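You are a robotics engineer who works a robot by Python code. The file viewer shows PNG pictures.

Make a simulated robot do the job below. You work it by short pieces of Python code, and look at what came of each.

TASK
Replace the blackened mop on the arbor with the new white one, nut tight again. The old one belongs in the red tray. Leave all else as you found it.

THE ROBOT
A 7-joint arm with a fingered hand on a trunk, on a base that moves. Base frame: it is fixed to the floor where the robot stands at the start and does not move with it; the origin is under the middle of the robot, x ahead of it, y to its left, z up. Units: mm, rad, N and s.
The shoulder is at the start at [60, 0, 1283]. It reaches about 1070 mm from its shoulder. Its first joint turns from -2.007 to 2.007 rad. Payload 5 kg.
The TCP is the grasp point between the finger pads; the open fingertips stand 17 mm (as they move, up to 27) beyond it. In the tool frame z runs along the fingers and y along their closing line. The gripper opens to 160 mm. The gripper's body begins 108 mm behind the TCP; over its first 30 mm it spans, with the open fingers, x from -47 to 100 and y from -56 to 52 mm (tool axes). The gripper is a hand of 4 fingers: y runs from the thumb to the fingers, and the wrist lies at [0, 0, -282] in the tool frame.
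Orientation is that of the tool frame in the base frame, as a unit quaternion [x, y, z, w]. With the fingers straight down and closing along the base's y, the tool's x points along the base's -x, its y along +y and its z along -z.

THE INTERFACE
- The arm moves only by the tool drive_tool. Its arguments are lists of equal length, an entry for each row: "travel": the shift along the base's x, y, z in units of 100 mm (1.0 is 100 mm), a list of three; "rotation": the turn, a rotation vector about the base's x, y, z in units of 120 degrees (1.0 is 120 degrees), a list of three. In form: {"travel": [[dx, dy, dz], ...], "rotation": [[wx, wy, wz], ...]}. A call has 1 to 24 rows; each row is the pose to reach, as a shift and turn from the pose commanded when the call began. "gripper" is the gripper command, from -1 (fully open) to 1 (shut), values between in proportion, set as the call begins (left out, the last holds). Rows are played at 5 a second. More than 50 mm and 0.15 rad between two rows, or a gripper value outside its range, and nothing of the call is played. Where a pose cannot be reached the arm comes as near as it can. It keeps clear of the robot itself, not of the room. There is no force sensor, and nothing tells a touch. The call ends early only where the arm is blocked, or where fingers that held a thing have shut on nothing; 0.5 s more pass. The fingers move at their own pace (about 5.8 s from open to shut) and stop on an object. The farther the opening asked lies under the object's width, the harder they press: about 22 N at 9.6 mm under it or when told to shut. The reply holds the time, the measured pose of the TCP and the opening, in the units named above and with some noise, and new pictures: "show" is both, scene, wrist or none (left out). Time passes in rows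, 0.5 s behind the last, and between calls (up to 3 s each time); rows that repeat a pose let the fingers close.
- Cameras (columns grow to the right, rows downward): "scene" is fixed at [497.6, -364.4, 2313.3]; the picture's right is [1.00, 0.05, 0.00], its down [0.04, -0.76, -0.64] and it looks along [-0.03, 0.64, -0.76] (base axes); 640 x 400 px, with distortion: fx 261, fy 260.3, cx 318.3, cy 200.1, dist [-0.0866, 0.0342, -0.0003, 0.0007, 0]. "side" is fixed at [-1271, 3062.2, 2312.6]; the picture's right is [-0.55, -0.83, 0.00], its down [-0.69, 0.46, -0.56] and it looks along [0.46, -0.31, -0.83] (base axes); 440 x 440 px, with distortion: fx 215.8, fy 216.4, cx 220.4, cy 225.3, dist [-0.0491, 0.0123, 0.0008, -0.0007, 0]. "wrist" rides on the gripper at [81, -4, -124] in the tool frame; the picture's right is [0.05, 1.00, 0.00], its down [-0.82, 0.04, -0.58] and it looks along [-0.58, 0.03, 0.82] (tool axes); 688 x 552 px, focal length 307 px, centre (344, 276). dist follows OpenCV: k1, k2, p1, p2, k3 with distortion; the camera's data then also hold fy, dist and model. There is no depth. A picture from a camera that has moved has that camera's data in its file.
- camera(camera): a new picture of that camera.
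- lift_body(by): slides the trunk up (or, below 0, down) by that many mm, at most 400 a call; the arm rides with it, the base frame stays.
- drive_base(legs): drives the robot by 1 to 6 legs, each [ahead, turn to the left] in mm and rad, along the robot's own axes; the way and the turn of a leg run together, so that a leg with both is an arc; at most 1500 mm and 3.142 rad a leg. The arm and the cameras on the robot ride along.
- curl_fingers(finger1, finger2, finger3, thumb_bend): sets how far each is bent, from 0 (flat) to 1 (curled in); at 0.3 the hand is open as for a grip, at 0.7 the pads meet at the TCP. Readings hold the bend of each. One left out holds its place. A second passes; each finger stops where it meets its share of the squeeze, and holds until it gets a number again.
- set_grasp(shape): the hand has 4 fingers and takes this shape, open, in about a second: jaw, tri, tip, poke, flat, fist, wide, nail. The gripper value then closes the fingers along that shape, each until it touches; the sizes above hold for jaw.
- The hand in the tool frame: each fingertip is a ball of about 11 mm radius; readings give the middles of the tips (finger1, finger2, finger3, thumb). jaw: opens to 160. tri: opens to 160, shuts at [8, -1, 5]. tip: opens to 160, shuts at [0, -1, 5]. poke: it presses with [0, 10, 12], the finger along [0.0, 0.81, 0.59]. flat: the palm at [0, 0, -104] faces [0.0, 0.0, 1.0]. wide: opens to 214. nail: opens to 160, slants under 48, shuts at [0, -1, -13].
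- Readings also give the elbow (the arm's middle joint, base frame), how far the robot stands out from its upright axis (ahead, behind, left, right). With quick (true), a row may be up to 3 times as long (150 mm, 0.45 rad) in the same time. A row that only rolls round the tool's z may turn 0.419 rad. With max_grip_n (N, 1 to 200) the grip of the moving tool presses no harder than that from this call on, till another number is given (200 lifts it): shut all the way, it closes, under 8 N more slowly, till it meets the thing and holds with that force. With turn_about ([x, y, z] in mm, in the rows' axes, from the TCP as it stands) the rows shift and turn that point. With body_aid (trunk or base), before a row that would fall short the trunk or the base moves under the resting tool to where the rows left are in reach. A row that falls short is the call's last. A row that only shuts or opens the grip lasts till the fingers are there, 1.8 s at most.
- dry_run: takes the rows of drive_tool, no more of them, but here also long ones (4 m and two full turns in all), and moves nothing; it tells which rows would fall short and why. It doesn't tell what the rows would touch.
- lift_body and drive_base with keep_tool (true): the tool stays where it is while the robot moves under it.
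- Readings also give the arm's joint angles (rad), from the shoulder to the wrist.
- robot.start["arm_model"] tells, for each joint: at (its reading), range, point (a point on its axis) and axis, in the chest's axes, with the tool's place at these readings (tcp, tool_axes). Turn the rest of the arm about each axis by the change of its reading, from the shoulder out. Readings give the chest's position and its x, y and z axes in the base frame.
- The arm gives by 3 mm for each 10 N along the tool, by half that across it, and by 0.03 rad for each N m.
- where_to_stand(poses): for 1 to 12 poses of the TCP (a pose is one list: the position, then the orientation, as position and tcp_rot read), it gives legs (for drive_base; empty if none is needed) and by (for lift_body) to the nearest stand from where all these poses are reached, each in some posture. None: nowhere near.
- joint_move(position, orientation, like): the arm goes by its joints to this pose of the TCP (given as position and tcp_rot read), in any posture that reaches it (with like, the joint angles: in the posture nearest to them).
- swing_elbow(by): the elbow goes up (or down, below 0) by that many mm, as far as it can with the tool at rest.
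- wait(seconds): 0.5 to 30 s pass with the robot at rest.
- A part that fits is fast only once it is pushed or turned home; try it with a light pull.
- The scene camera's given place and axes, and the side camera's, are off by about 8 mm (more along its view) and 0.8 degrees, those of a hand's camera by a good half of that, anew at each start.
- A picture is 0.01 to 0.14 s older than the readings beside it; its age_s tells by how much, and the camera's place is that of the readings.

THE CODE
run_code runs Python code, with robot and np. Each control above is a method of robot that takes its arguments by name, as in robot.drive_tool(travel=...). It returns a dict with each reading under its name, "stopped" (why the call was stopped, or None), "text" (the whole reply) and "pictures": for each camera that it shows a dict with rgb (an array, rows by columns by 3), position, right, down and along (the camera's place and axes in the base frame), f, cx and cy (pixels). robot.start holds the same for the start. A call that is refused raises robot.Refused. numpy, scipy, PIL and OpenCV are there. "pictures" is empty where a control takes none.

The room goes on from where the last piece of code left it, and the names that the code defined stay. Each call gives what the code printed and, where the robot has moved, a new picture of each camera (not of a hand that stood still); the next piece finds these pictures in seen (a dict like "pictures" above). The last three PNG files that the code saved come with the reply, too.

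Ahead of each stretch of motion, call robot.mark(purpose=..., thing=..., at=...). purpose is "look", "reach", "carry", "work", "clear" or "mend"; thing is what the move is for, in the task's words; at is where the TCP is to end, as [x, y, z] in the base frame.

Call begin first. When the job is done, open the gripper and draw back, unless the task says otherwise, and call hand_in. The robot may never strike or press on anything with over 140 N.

Request:
begin()

```text
The code runs in /workdir/runs/start0.
time_s: 0.0
position: [388.1, -338.2, 1232.9]
tcp_rot: [0.0, 1.0, 0.0, 0.0]
opening: 160.1
shape: jaw
bend: [0.3, 0.3, 0.3, 0.3]
fingertips: [[30.2, 90.0, 7.1], [0.5, 90.0, 6.8], [-29.8, 90.5, 7.9], [-0.3, -92.1, 3.0]]
joint angles: [1.522, 0.23, 0.819, 1.874, -0.555, 1.314, -2.573]
elbow: [96.5, -111.6, 1653.0]
trunk travel left (down, up): [-892.0, 98.0]
robot x, y, heading: [2.0, -0.7, -0.003]
stands out: [455.0, 302.0, 345.0, 446.0]
chest position: [-0.4, -0.1, 1282.9]
chest axes: [[1.0, 0.0, 0.0], [0.0, 1.0, 0.0], [0.0, 0.0, 1.0]]
at 0 s; pictures: scene, wrist, side
```

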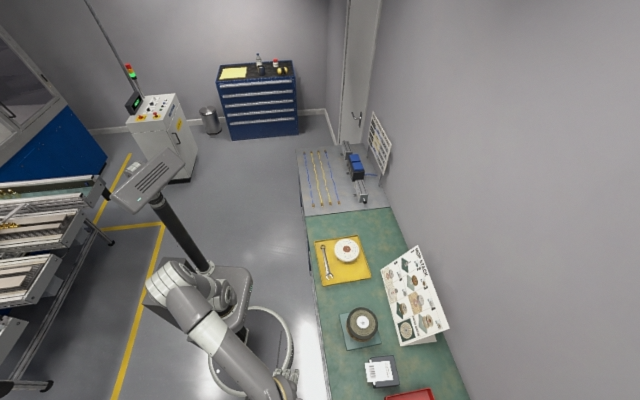

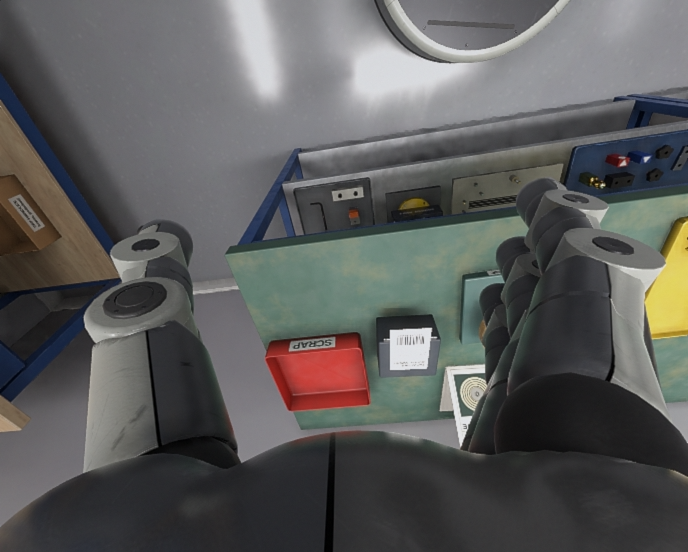

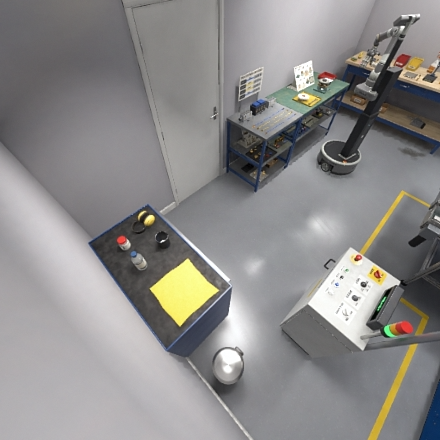

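```python
import cv2, json
from PIL import Image
print(robot.start.keys())
print(robot.start['arm_model'])
for k,p in robot.start['pictures'].items():
    print(k,{a:b for a,b in p.items() if a!='rgb'})
def crop(p,box,s,name):
    im=Image.fromarray(p['rgb'] if isinstance(p,dict) else p).crop(box)
    im=im.resize((im.width*s,im.height*s),Image.BICUBIC); im.save(name)
sc=robot.start['pictures']['scene']
crop(sc,(300,220,460,400),6,'a.png')
crop(robot.start['pictures']['side'],(260,50,360,130),8,'b.png')
```

```text
dict_keys(['stopped', 'text', 'time_s', 'position', 'tcp_rot', 'opening', 'shape', 'bend', 'fingertips', 'joint angles', 'elbow', 'trunk travel left (down, up)', 'robot x, y, heading', 'stands out', 'chest position', 'chest axes', 'pictures', 'arm_model'])
{'at': [1.52175, 0.22969, 0.81838, 1.87501, -0.55501, 1.31441, -2.57227], 'range': [[-1.95477, 1.95477], [-0.31416, 2.70526], [-2.56563, 2.56563], [0.03491, 2.56563], [-2.86234, 2.86234], [-2.86234, 2.86234], [-3.00197, 3.00197]], 'point': [[60.0, 0.0, -99.9], [60.0, 0.0, 0.1], [61.3, -26.3, 113.1], [94.4, -112.7, 370.7], [194.9, -195.7, 350.2], [388.3, -337.9, 232.6], [388.3, -337.9, 162.6]], 'axis': [[0.0, 0.0, -1.0], [0.9988, 0.0491, 0.0], [0.0111, -0.2273, 0.9738], [0.6477, 0.7435, 0.1661], [0.7235, -0.5319, -0.44], [0.7296, 0.466, -0.5005], [-0.0001, -0.0006, -1.0]], 'slides': [False, False, False, False, False, False, False], 'tcp': [388.2, -338.1, -49.2], 'tool_axes': [[-1.0, 0.0006, 0.0001], [0.0006, 1.0, -0.0006], [-0.0001, -0.0006, -1.0]]}
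scene {'position': array([ 497.6, -364.4, 2313.3]), 'right': array([0.9988, 0.0497, 0.    ]), 'down': array([ 0.038 , -0.7635, -0.6447]), 'along': array([-0.032 ,  0.6439, -0.7644]), 'f': 261.0, 'cx': 318.3, 'cy': 200.1, 'fy': 260.3, 'dist': array([-0.0866,  0.0342, -0.0003,  0.0007,  0.    ]), 'model': 'radial', 'age_s': 0.06}
wrist {'position': array([ 306. , -342.3, 1356.8]), 'right': array([-0.0498,  0.9988, -0.0014]), 'down': array([0.8148, 0.0415, 0.5783]), 'along': array([ 0.5776,  0.0276, -0.8159]), 'f': 306.6, 'cx': 344.0, 'cy': 276.0, 'age_s': 0.044}
side {'position': array([-1271. ,  3062.2,  2312.6]), 'right': array([-0.5503, -0.835 ,  0.    ]), 'down': array([-0.6939,  0.4573, -0.5563]), 'along': array([ 0.4645, -0.3061, -0.831 ]), 'f': 215.8, 'cx': 220.4, 'cy': 225.3, 'fy': 216.4, 'dist': array([-0.0491,  0.0123,  0.0008, -0.0007,  0.    ]), 'model': 'radial', 'age_s': 0.078}
at 0 s; pictures: a.png, b.png
```

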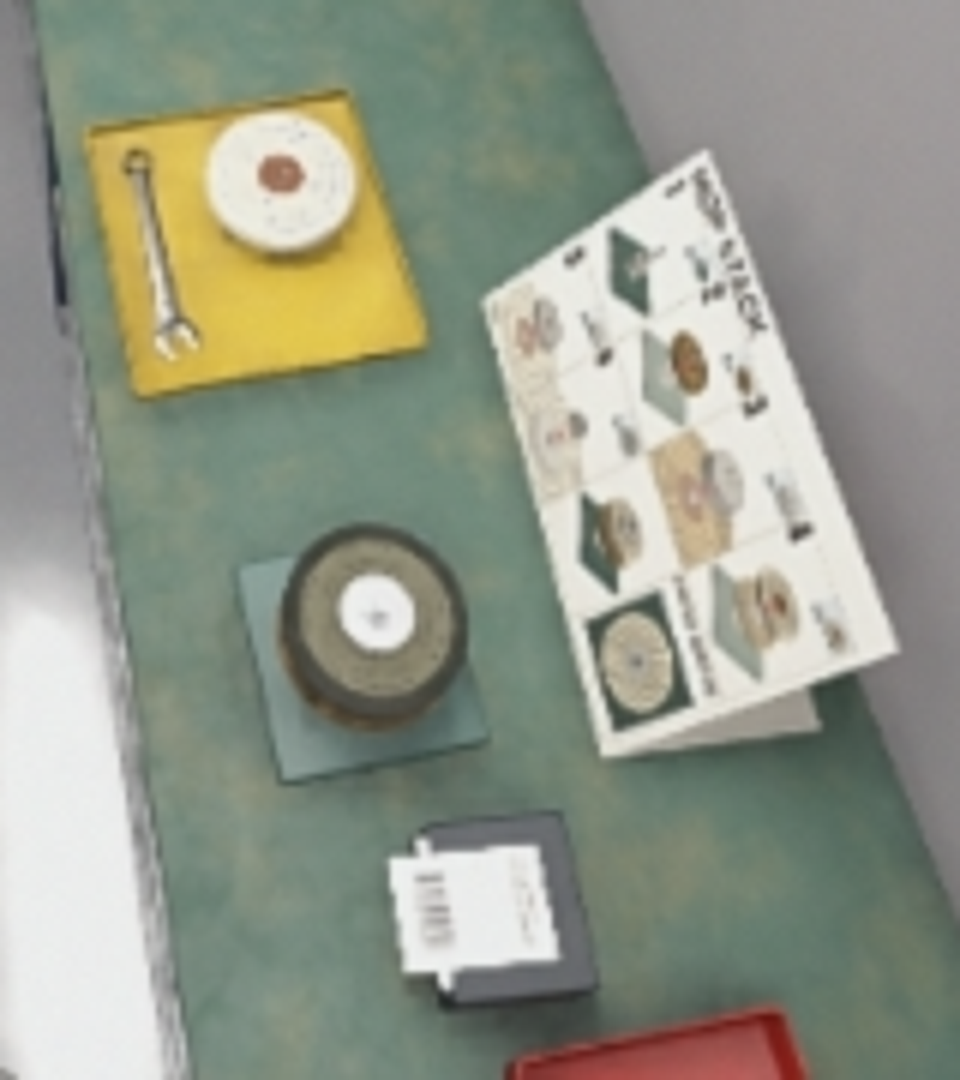

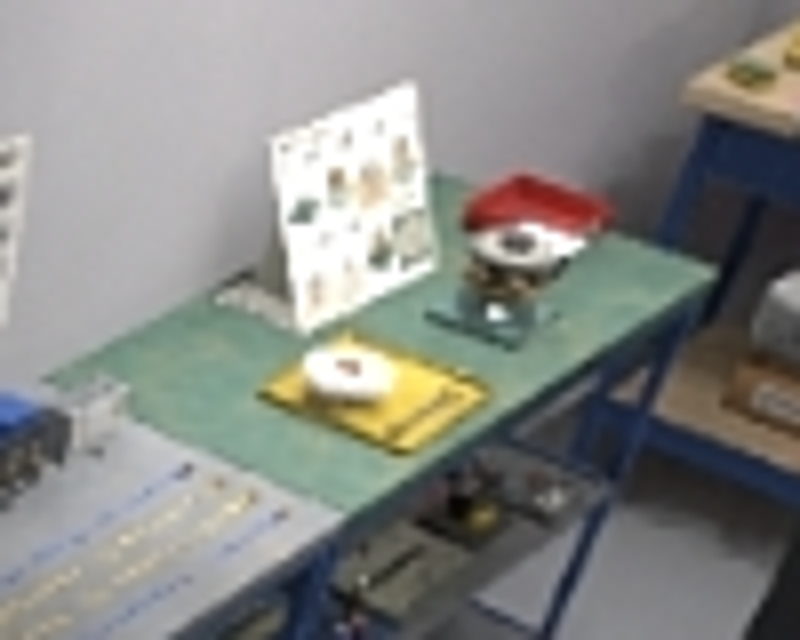

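```python
from scipy.spatial.transform import Rotation as Rot
def K(p): return np.array([[p['f'],0,p['cx']],[0,p.get('fy',p['f']),p['cy']],[0,0,1.]])
def RR(p): return np.array([p['right'],p['down'],p['along']]).T
def ray(p,u,v):
    d=np.array(p.get('dist',np.zeros(5)),float)
    x,y=cv2.undistortPoints(np.array([[[u,v]]],float),K(p),d)[0,0]
    r=RR(p)@np.array([x,y,1]); return np.array(p['position'],float),r/np.linalg.norm(r)
def atz(p,u,v,z):
    o,r=ray(p,u,v); return o+r*(z-o[2])/r[2]
def proj(p,X):
    X=np.atleast_2d(np.array(X,float)); c=(X-p['position'])@RR(p)
    d=np.array(p.get('dist',np.zeros(5)),float)
    return cv2.projectPoints(c,np.zeros(3),np.zeros(3),K(p),d)[0][:,0]
def tri(*obs):
    A=np.zeros((3,3));b=np.zeros(3);rs=[]
    for p,u,v in obs:
        o,r=ray(p,u,v);M=np.eye(3)-np.outer(r,r);A+=M;b+=M@o;rs.append((o,M))
    X=np.linalg.solve(A,b); return X,[round(np.linalg.norm(M@(X-o)),1) for o,M in rs]
np.set_printoptions(precision=3,suppress=True)
P0=robot.start['pictures']; sc=P0['scene']; w0=P0['wrist']; sd=P0['side']
def avg(cam,n=8):
    ims=[]
    for i in range(n):
        p=robot.camera(camera=cam)['pictures'][cam]; ims.append(p['rgb'].astype(float))
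    p=dict(p); p['rgb']=np.clip(np.mean(ims,0)+.5,0,255).astype(np.uint8); return p
sc=avg('scene'); w0=avg('wrist',4)
crop(sc,(370,235,460,355),10,'a.png')
crop(w0,(220,230,520,460),4,'b.png')
crop(sc,(305,225,395,355),9,'c.png')
print('mop',tri((sc,300+281/6,220+175/6),(sd,260+349/8,50+367/8)))
print('arbor',tri((sc,300+378/6,220+615/6),(sd,260+517/8,50+240/8)))
print('red corner',tri((sc,300+778/6,220+1008/6),(w0,370,404)))
print('red corner',tri((sc,300+510/6,220+1058/6),(w0,360,333)))
print('bench corner',tri((sd,260+718/8,50+267/8),(w0,226,253)))
```

```text
mop (array([640.286, 440.334, 911.126]), [np.float64(9.9), np.float64(9.9)])
arbor (array([701.957,  -9.555, 997.258]), [np.float64(8.3), np.float64(8.3)])
red corner (array([ 985.784, -256.603,  929.8  ]), [np.float64(10.7), np.float64(10.7)])
red corner (array([ 794.137, -293.023,  881.45 ]), [np.float64(9.4), np.float64(9.4)])
bench corner (array([ 611.317, -543.857,  874.815]), [np.float64(4.2), np.float64(4.2)])
at 0 s; pictures: a.png, b.png, c.png
```

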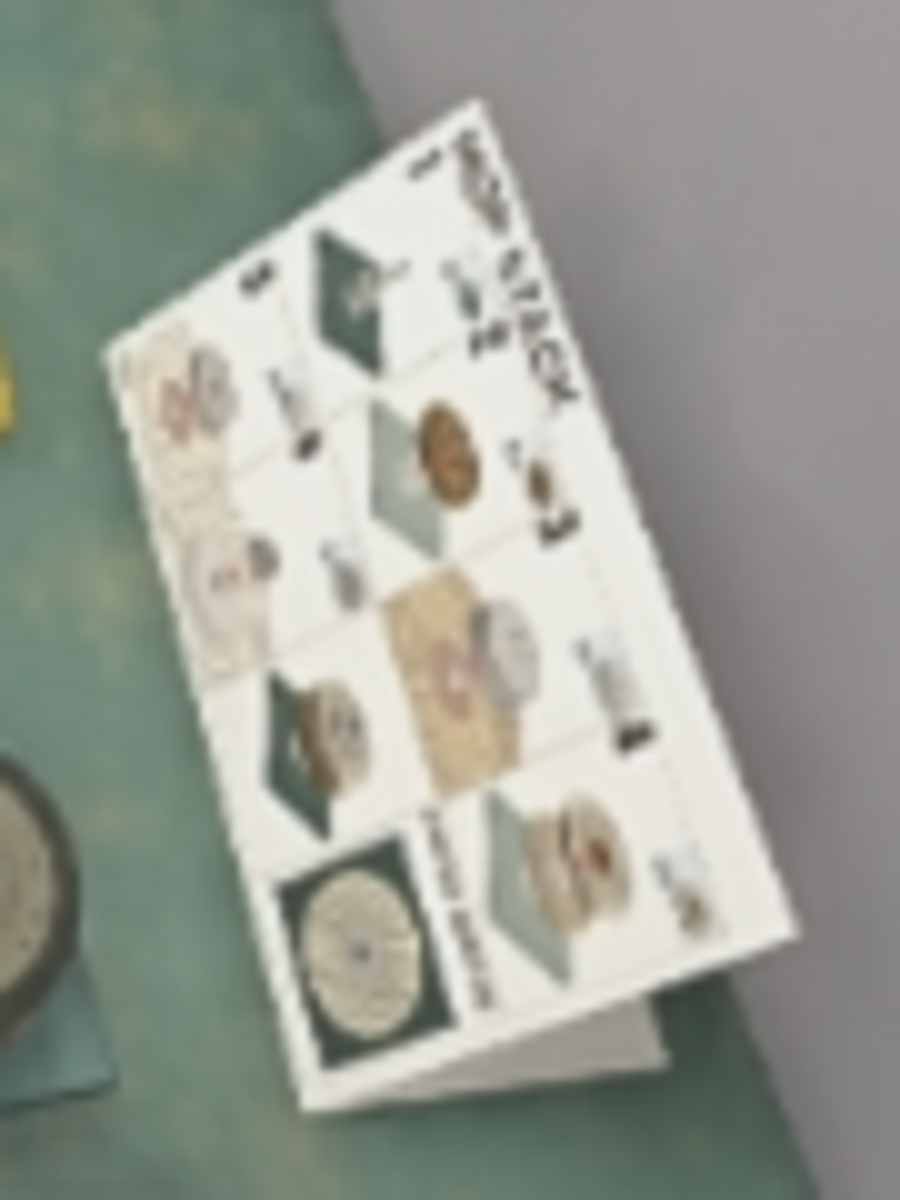

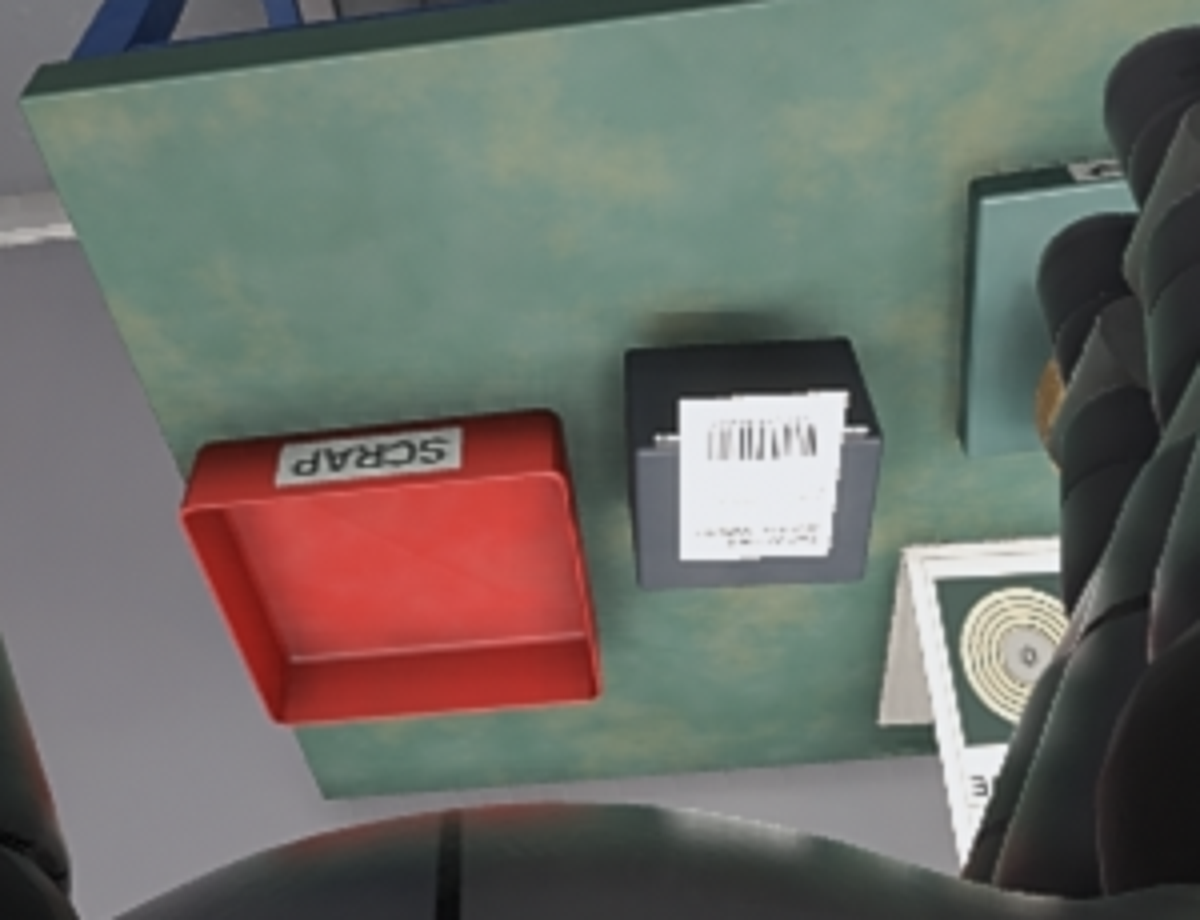

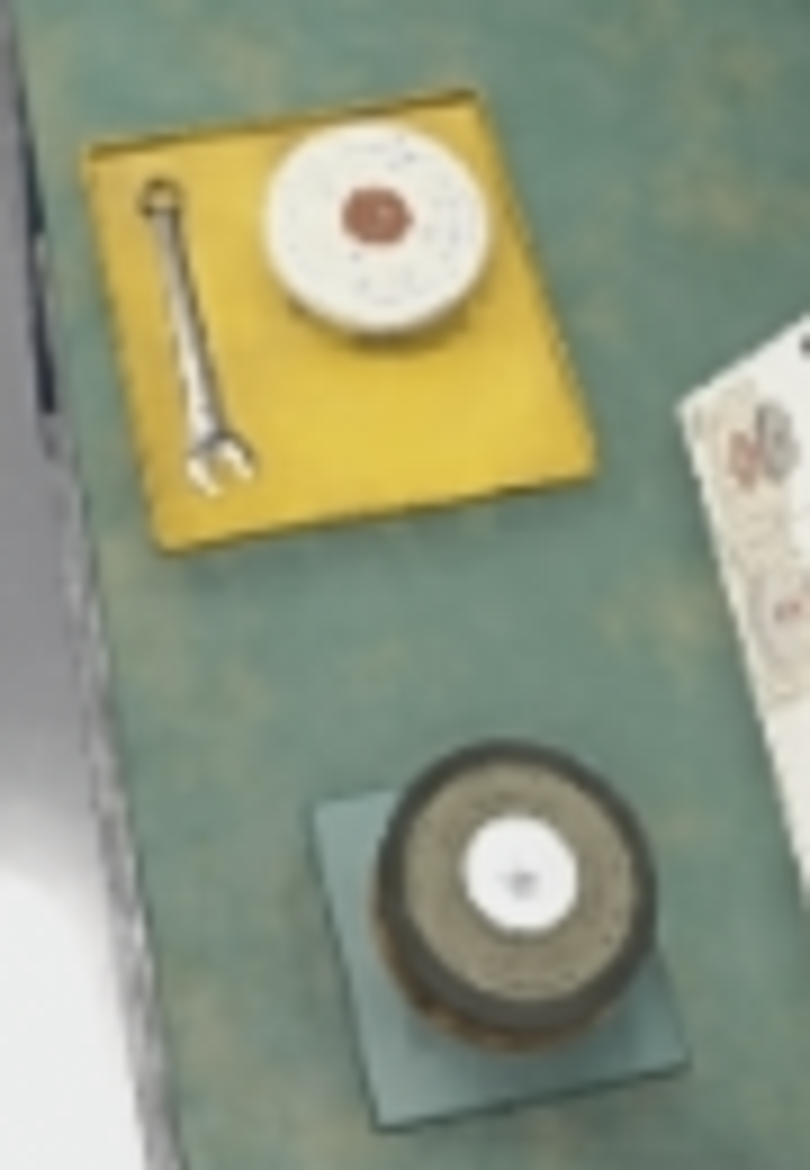

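```python
S={'p':np.array(robot.start['position'],float),'R':Rot.from_quat([0,1,0,0])}
RD=Rot.from_quat([0,1,0,0])
def down(yaw_deg): return Rot.from_euler('z',yaw_deg,degrees=True)*RD
def show(r,full=False):
    Rm=Rot.from_quat(r['tcp_rot'])
    print('t',r['time_s'],'stop',r['stopped'],'pos',np.array(r['position']),'err',np.array(r['position'])-S['p'],'roterr(deg)',np.degrees((Rm*S['R'].inv()).as_rotvec()),'open',r['opening'])
    if full: print(' joints',r['joint angles'],'tips',r['fingertips'],'bend',r['bend'],'elbow',r['elbow'],'chest',r['chest position'])
def rows_of(poses):
    tr=[((np.array(p)-S['p'])/100).tolist() for p,R in poses]
    ro=[((R*S['R'].inv()).as_rotvec()/np.radians(120)).tolist() for p,R in poses]
    return tr,ro
def play(poses,full=False,quiet=False,**kw):
    r=None
    for i in range(0,len(poses),24):
        ch=poses[i:i+24]; tr,ro=rows_of(ch)
        r=robot.drive_tool(travel=tr,rotation=ro,**kw)
        S['p']=np.array(ch[-1][0],float);S['R']=ch[-1][1]
        if not quiet or r['stopped']: show(r,full)
        if r['stopped']:
            print(r['text']); S['p']=np.array(r['position'],float);S['R']=Rot.from_quat(r['tcp_rot']); break
    S['r']=r
    return r
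def path(way,step=40,astep=0.12,ease=True,start=None):
    # way: list of (p,R); even pace with soft start and end
    pts=[start or (S['p'],S['R'])]+[(np.array(p,float),R) for p,R in way]
    L=[max(np.linalg.norm(b[0]-a[0])/step,(b[1]*a[1].inv()).magnitude()/astep,1e-6) for a,b in zip(pts,pts[1:])]
    C=np.r_[0,np.cumsum(L)];T=C[-1]
    n=int(np.ceil(T))
    if ease and T>1.5:
        n+=1; w=np.ones(n); w[0]=w[-1]=0.5
    else: w=np.ones(max(n,1))
    s=np.cumsum(w)/w.sum()*T; out=[]
    for x in s:
        i=min(np.searchsorted(C,x-1e-9)-1,len(L)-1); i=max(i,0); f=(x-C[i])/L[i]; a,b=pts[i],pts[i+1]
        out.append((a[0]+f*(b[0]-a[0]),Rot.from_rotvec(f*(b[1]*a[1].inv()).as_rotvec())*a[1]))
    return out
def go(p,R=None,step=40,astep=0.12,**kw): return play(path([(p,S['R'] if R is None else R)],step,astep),**kw)
def dry(poses):
    tr,ro=rows_of(poses); r=robot.dry_run(travel=tr,rotation=ro); print(r['text']); return r
for nm,(u,v),z in [('ring',(305+160/9,225+198/9),875),('jaw',(305+222/9,225+470/9),875),('mop',(305+378/9,225+215/9),900),('arb',(305+521/9,225+878/9),980),('card bl',(380.3,270.5),870),('card br',(400.5,346),870),('card tl',(418,245),1100),('card tr',(450,328.5),1100),('edge1',(306,222),870),('edge2',(332,399),870)]:
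    print(nm,atz(sc,u-.5,v-.5,z))
robot.mark(purpose='look',thing='nut and label on the arbor',at=[590,-10,1070])
r=go([590,-10,1070],down(8),full=True)
```

```text
ring [481.309 466.487 875.   ]
jaw [529.377 266.956 875.   ]
mop [630.84  445.865 900.   ]
arb [694.2    -7.267 980.   ]
card bl [829.586 324.667 870.   ]
card br [894.332 -85.412 870.   ]
card tl [ 995.453  371.01  1100.   ]
card tr [1061.225  -53.016 1100.   ]
edge1 [360.046 657.235 870.   ]
edge2 [ 554.635 -320.181  870.   ]
t 2.9 stop None pos [ 590.9  -11.  1069.7] err [ 0.9 -1.  -0.3] roterr(deg) [-0.237  0.098 -0.204] open 160.1
 joints [0.604, 0.646, 0.756, 1.836, -0.845, 1.042, -1.566] tips [[30.9, 90.4, 6.2], [-0.7, 89.9, 5.0], [-29.4, 90.5, 6.4], [-0.3, -92.1, 3.0]] bend [0.3, 0.3, 0.3, 0.3] elbow [285.7, -124.0, 1575.4] chest [-0.5, 0.0, 1282.7]
at 3 s; pictures: scene, wrist, side
```

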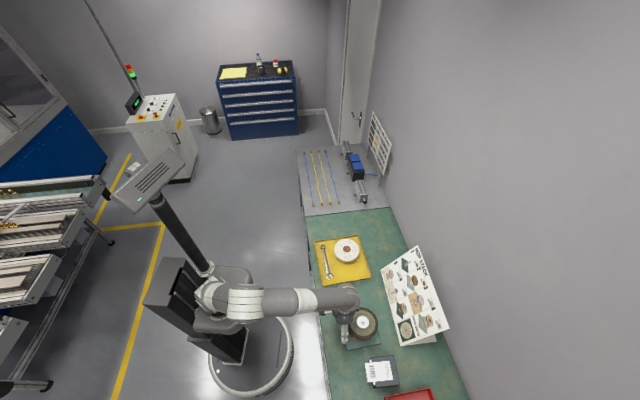

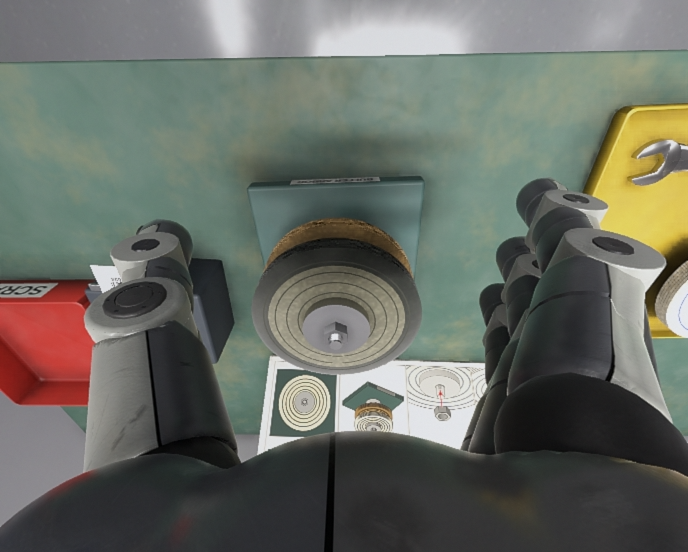

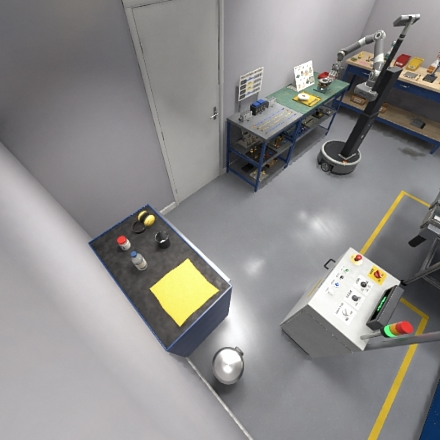

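```python
w1=avg('wrist',8)
print({a:b for a,b in w1.items() if a!='rgb'})
def cropr(p,box,s,name):
    im=Image.fromarray(p['rgb']).crop(box); im=im.resize((im.width*s,im.height*s),Image.BICUBIC).rotate(180); im.save(name)
cropr(w1,(240,160,500,450),4,'a.png')
crop(w1,(290,285,390,365),10,'b.png')
im=Image.fromarray(w1['rgb']).crop((280,170,390,192)).resize((1100,440),Image.BICUBIC).rotate(180); im.save('c.png')
```

```text
{'position': array([ 511.5,  -25.3, 1194.6]), 'right': array([-0.187,  0.982, -0.006]), 'down': array([0.803, 0.156, 0.576]), 'along': array([ 0.566,  0.103, -0.818]), 'f': 306.6, 'cx': 344.0, 'cy': 276.0, 'age_s': 0.052}
at 3 s; pictures: a.png, b.png, c.png
```

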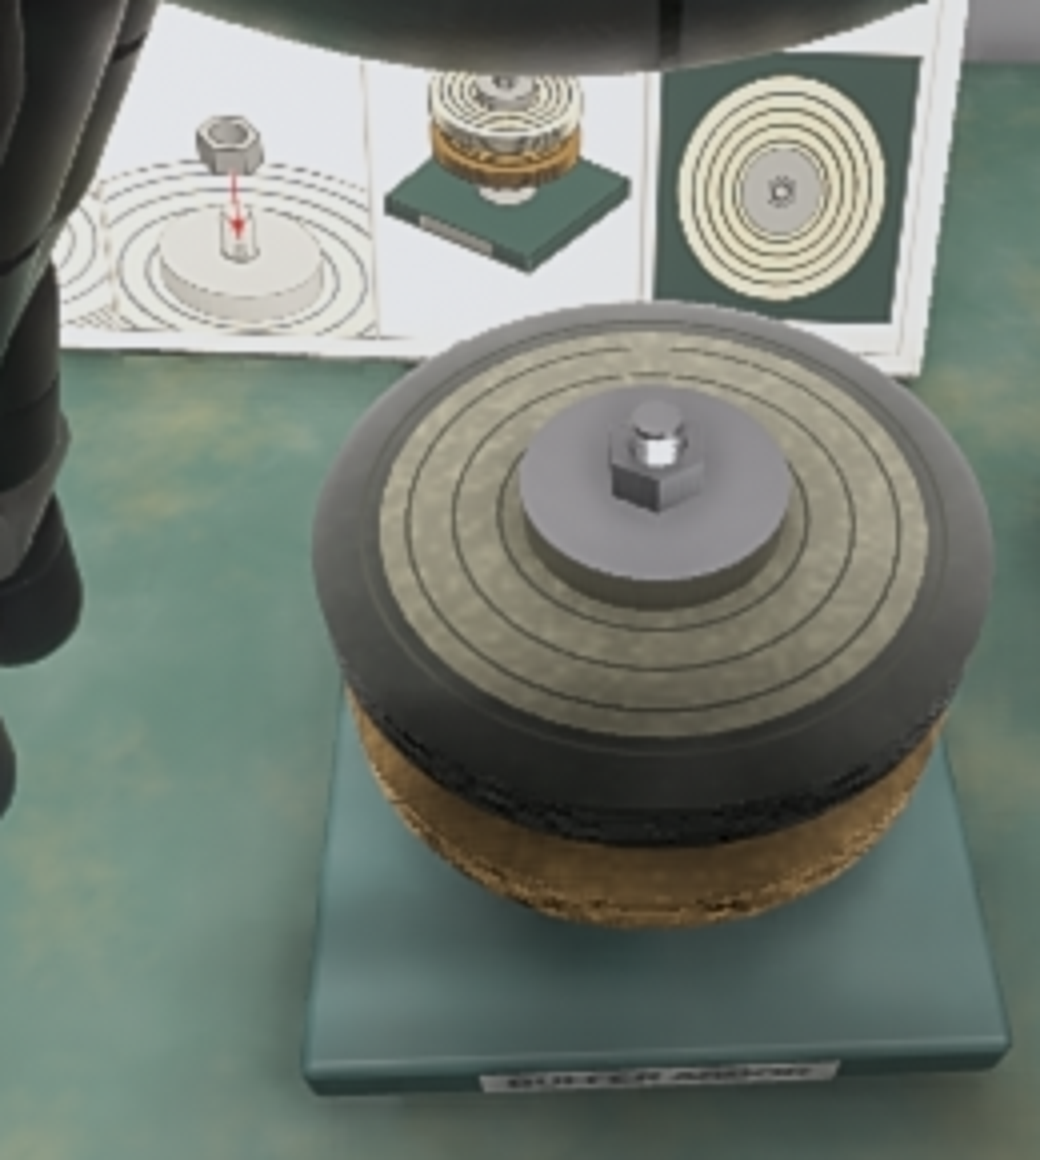

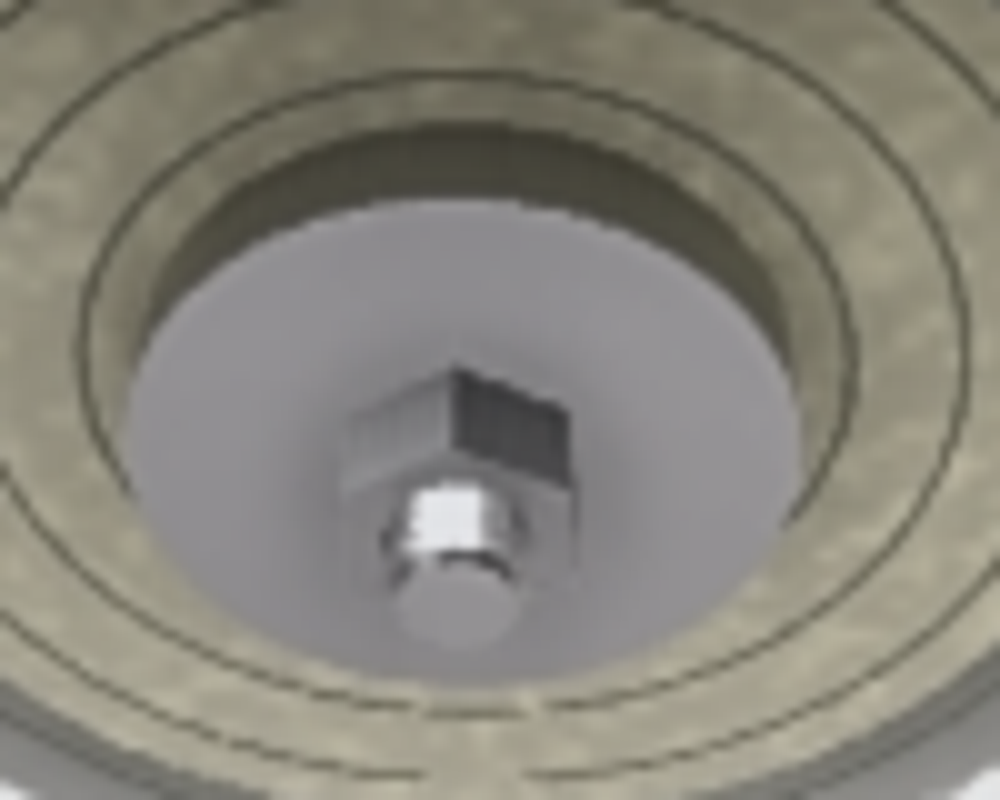

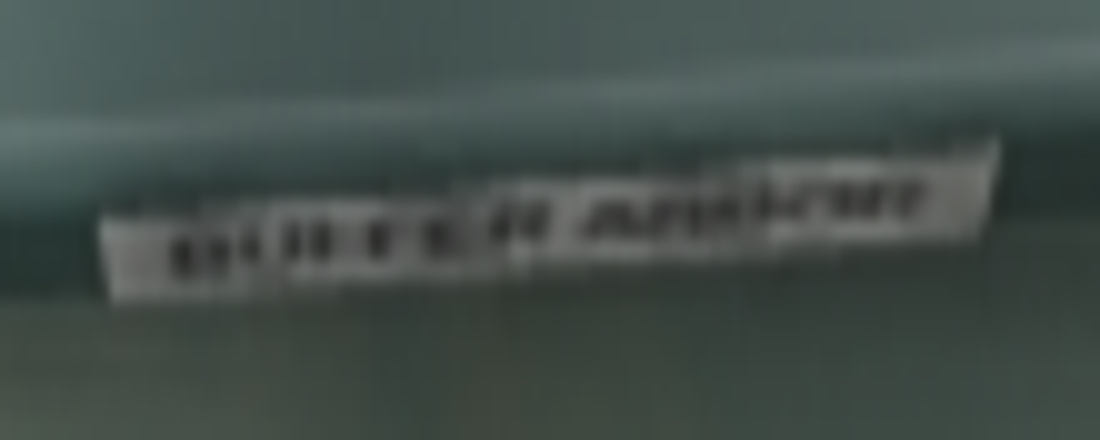

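```python
def un(box,s,x,y): return box[0]+(x+.5)/s-.5, box[1]+(y+.5)/s-.5
def unr(box,s,x,y): return box[2]-(x+.5)/s-.5, box[3]-(y+.5)/s-.5
b1=(240,160,500,450); b0=(220,230,520,460)
print('base corner top',tri((w0,*un(b0,4,978,200)),(w1,*unr(b1,4,1008,1040))))
print('base corner bot',tri((w0,*un(b0,4,970,180)),(w1,*unr(b1,4,1003,1066))))
print('label',tri((w0,*un(b0,4,1072,182)),(w1,*unr(b1,4,840,1061))))
print('card corner',tri((w0,*un(b0,4,903,547)),(w1,*unr(b1,4,920,377))))
for z in (860,870,880): print('jaw',atz(w1,655,162,z))
def tool2base(r,X): return np.array(r['position'])+Rot.from_quat(r['tcp_rot']).apply(X)
r=S['r']; im=cv2.resize(w1['rgb'],None,fx=2,fy=2,interpolation=cv2.INTER_CUBIC)
for t in r['fingertips']:
    X=tool2base(r,t); c=X-w1['position']; d=np.linalg.norm(c); n=c/d; a=np.cross(n,[0,0,1]);a/=np.linalg.norm(a);b=np.cross(n,a)
    pts=proj(w1,[X+11*(np.cos(q)*a+np.sin(q)*b) for q in np.linspace(0,6.28,40)])
    cv2.polylines(im,[((pts+.5)*2-.5).astype(np.int32)],True,(255,0,0),1)
Image.fromarray(im).save('a.png')
r=robot.camera(camera='wrist'); print(r['text'])
```

```text
base corner top (array([ 633.034, -102.   ,  892.677]), [np.float64(1.4), np.float64(1.4)])
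base corner bot (array([ 629.875, -103.402,  881.694]), [np.float64(1.8), np.float64(1.8)])
label (array([620.37 , -61.183, 892.243]), [np.float64(0.9), np.float64(0.9)])
card corner (array([895.317, -70.113, 881.712]), [np.float64(0.1), np.float64(0.1)])
jaw [536.706 310.64  860.   ]
jaw [535.953 300.6   870.   ]
jaw [535.199 290.56  880.   ]
taken
at 3 s; pictures: a.png
```

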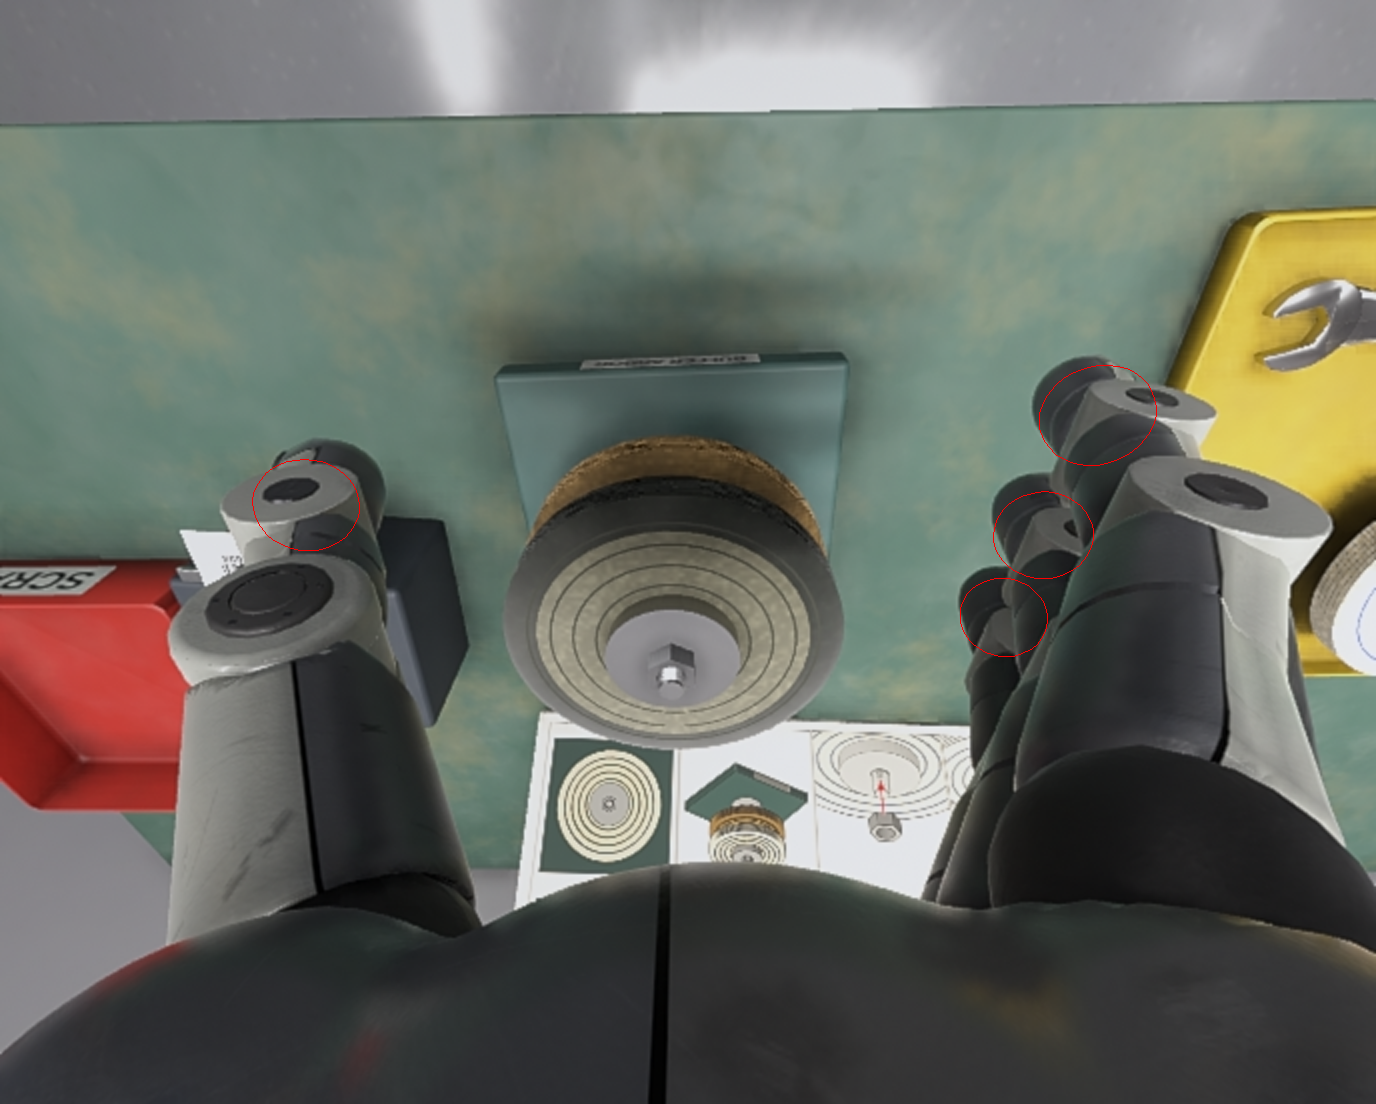

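```python
V={}
def snap(name=None,cam='wrist',n=8):
    ims=[];ps=[];qs=[];cs=[];tips=[];op=[]
    for i in range(n):
        r=robot.camera(camera=cam); p=r['pictures'][cam]; ims.append(p['rgb'].astype(float)); cs.append([p[k] for k in('position','right','down','along')])
        if 'position' in r: ps.append(r['position']);qs.append(r['tcp_rot'])
    p=dict(p); p['rgb']=np.clip(np.mean(ims,0)+.5,0,255).astype(np.uint8); p['f32']=np.mean(ims,0).astype(np.float32)
    c=np.mean(cs,0); p['sd']=np.std(cs,0)
    for k,v in zip(('position','right','down','along'),c): p[k]=v
    p['cmd']=(S['p'].copy(),S['R']); p['read']={k:v for k,v in S['r'].items() if k!='pictures'}
    if name: V[name]=p
    return p
w1=snap('w1'); print(w1['sd'],w1['position'],robot.camera(camera='wrist').keys())
robot.mark(purpose='reach',thing='spanner',at=[508,400,1000])
r=go([508,400,1000],down(-76.5),full=True)
w2=snap('w2'); print(w2['position'])
crop(w2,(200,0,500,400),3,'a.png')
```

```text
[[0. 0. 0.]
 [0. 0. 0.]
 [0. 0. 0.]
 [0. 0. 0.]] [ 511.5  -25.3 1194.6] dict_keys(['stopped', 'text', 'taken', 'pictures'])
t 6.2 stop None pos [ 507.9  401.  1000.3] err [-0.1  1.   0.3] roterr(deg) [-0.161 -0.019 -0.175] open 160.1
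 joints [-0.412, 0.819, 0.449, 1.593, -0.702, 0.972, 0.548] tips [[30.9, 90.4, 6.2], [-0.7, 89.9, 5.0], [-29.4, 90.5, 6.4], [-0.3, -92.1, 3.0]] bend [0.3, 0.3, 0.3, 0.3] elbow [335.6, 136.9, 1520.3] chest [-0.4, 0.0, 1283.1]
[ 485.7  477.8 1124.3]
at 6 s; pictures: scene, wrist, side, a.png
```

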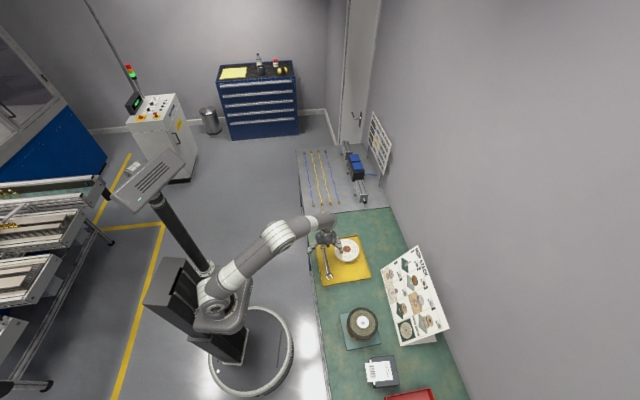

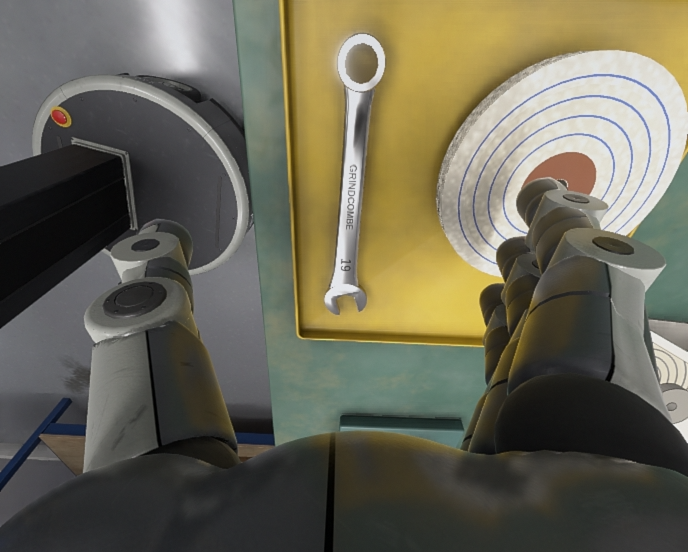

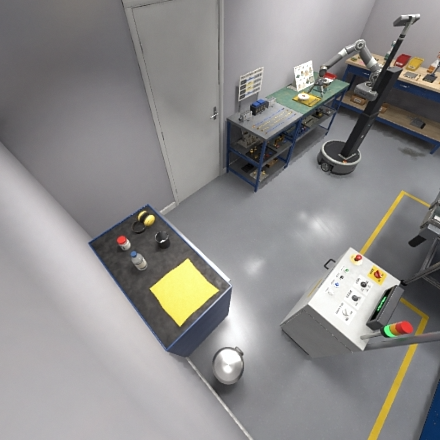

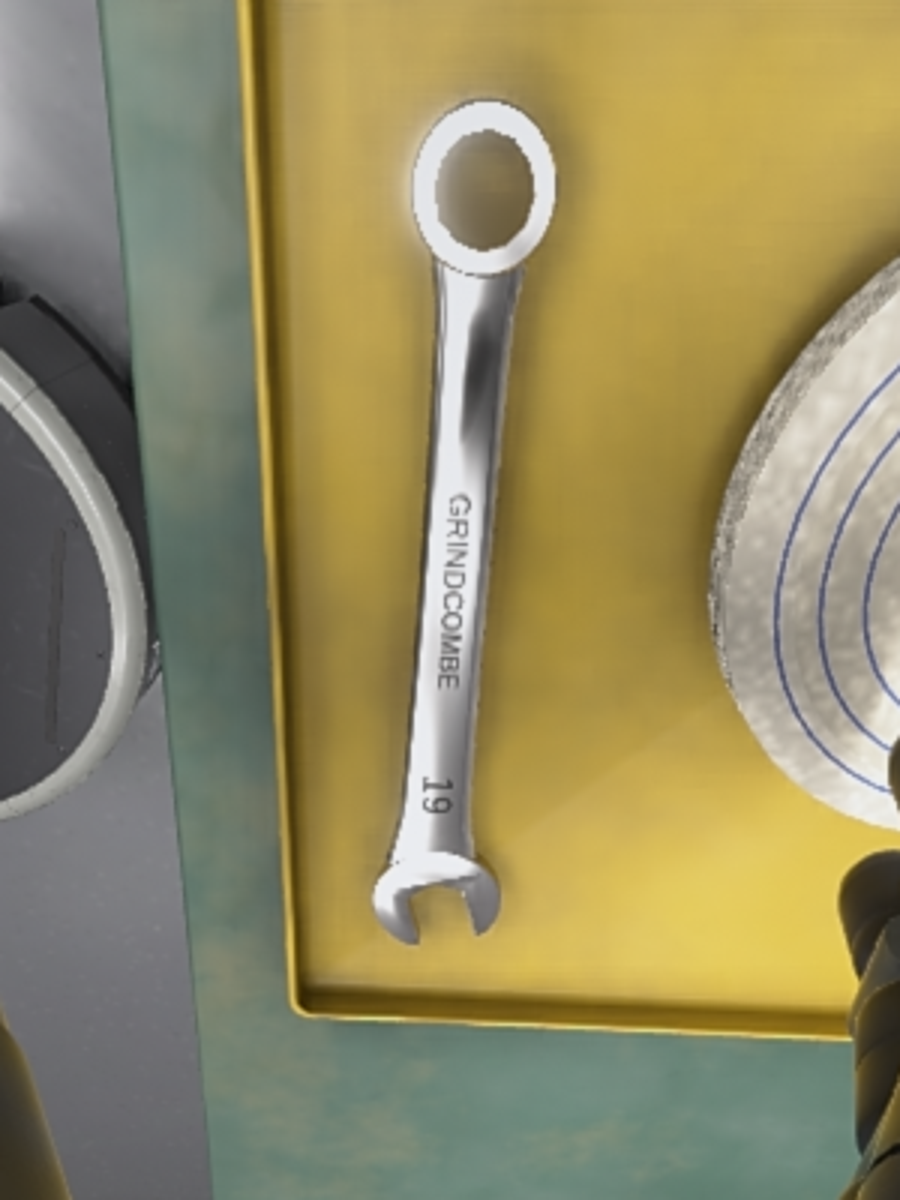

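```python
def ortho(p,c,z,half,s,yaw=0,grid=10):
    # top view; picture right = direction yaw, up = yaw+90
    hx,hy=(half,half) if np.isscalar(half) else half
    a=np.arange(-hx*s,hx*s)/s; b=-np.arange(-hy*s,hy*s)/s; A,B=np.meshgrid(a,b); q=np.radians(yaw)
    X=np.stack([c[0]+A*np.cos(q)-B*np.sin(q),c[1]+A*np.sin(q)+B*np.cos(q),A*0+z],-1)
    C=(X-p['position'])@RR(p); x=C[...,0]/C[...,2]; y=C[...,1]/C[...,2]
    if 'dist' in p:
        k1,k2,p1,p2,k3=p['dist']; r2=x*x+y*y; g=1+k1*r2+k2*r2*r2
        x,y=x*g+2*p1*x*y+p2*(r2+2*x*x),y*g+p1*(r2+2*y*y)+2*p2*x*y
    im=cv2.remap(p['rgb'],(x*p['f']+p['cx']).astype(np.float32),(y*p.get('fy',p['f'])+p['cy']).astype(np.float32),cv2.INTER_CUBIC)
    if grid:
        for gx in np.arange(-(hx//grid)*grid,hx,grid):
            for gy in np.arange(-(hy//grid)*grid,hy,grid):
                cv2.circle(im,(int((gx+hx)*s),int((gy+hy)*s)),3 if gx==0 and gy==0 else 1,(255,0,0),-1)
    return im
def save(im,n): Image.fromarray(np.ascontiguousarray(im)).save(n)
save(np.hstack([ortho(w1,(535,280),888,(50,60),7),ortho(w2,(535,280),888,(50,60),7)]),'a.png')
save(ortho(w2,(512,385),888,(135,40),6,yaw=-76.5),'b.png')
save(np.hstack([ortho(w1,(580,150),880,(170,170),2,grid=50),ortho(w2,(580,150),880,(170,170),2,grid=50)]),'c.png')
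```

```text
at 6 s; pictures: a.png, b.png, c.png
```

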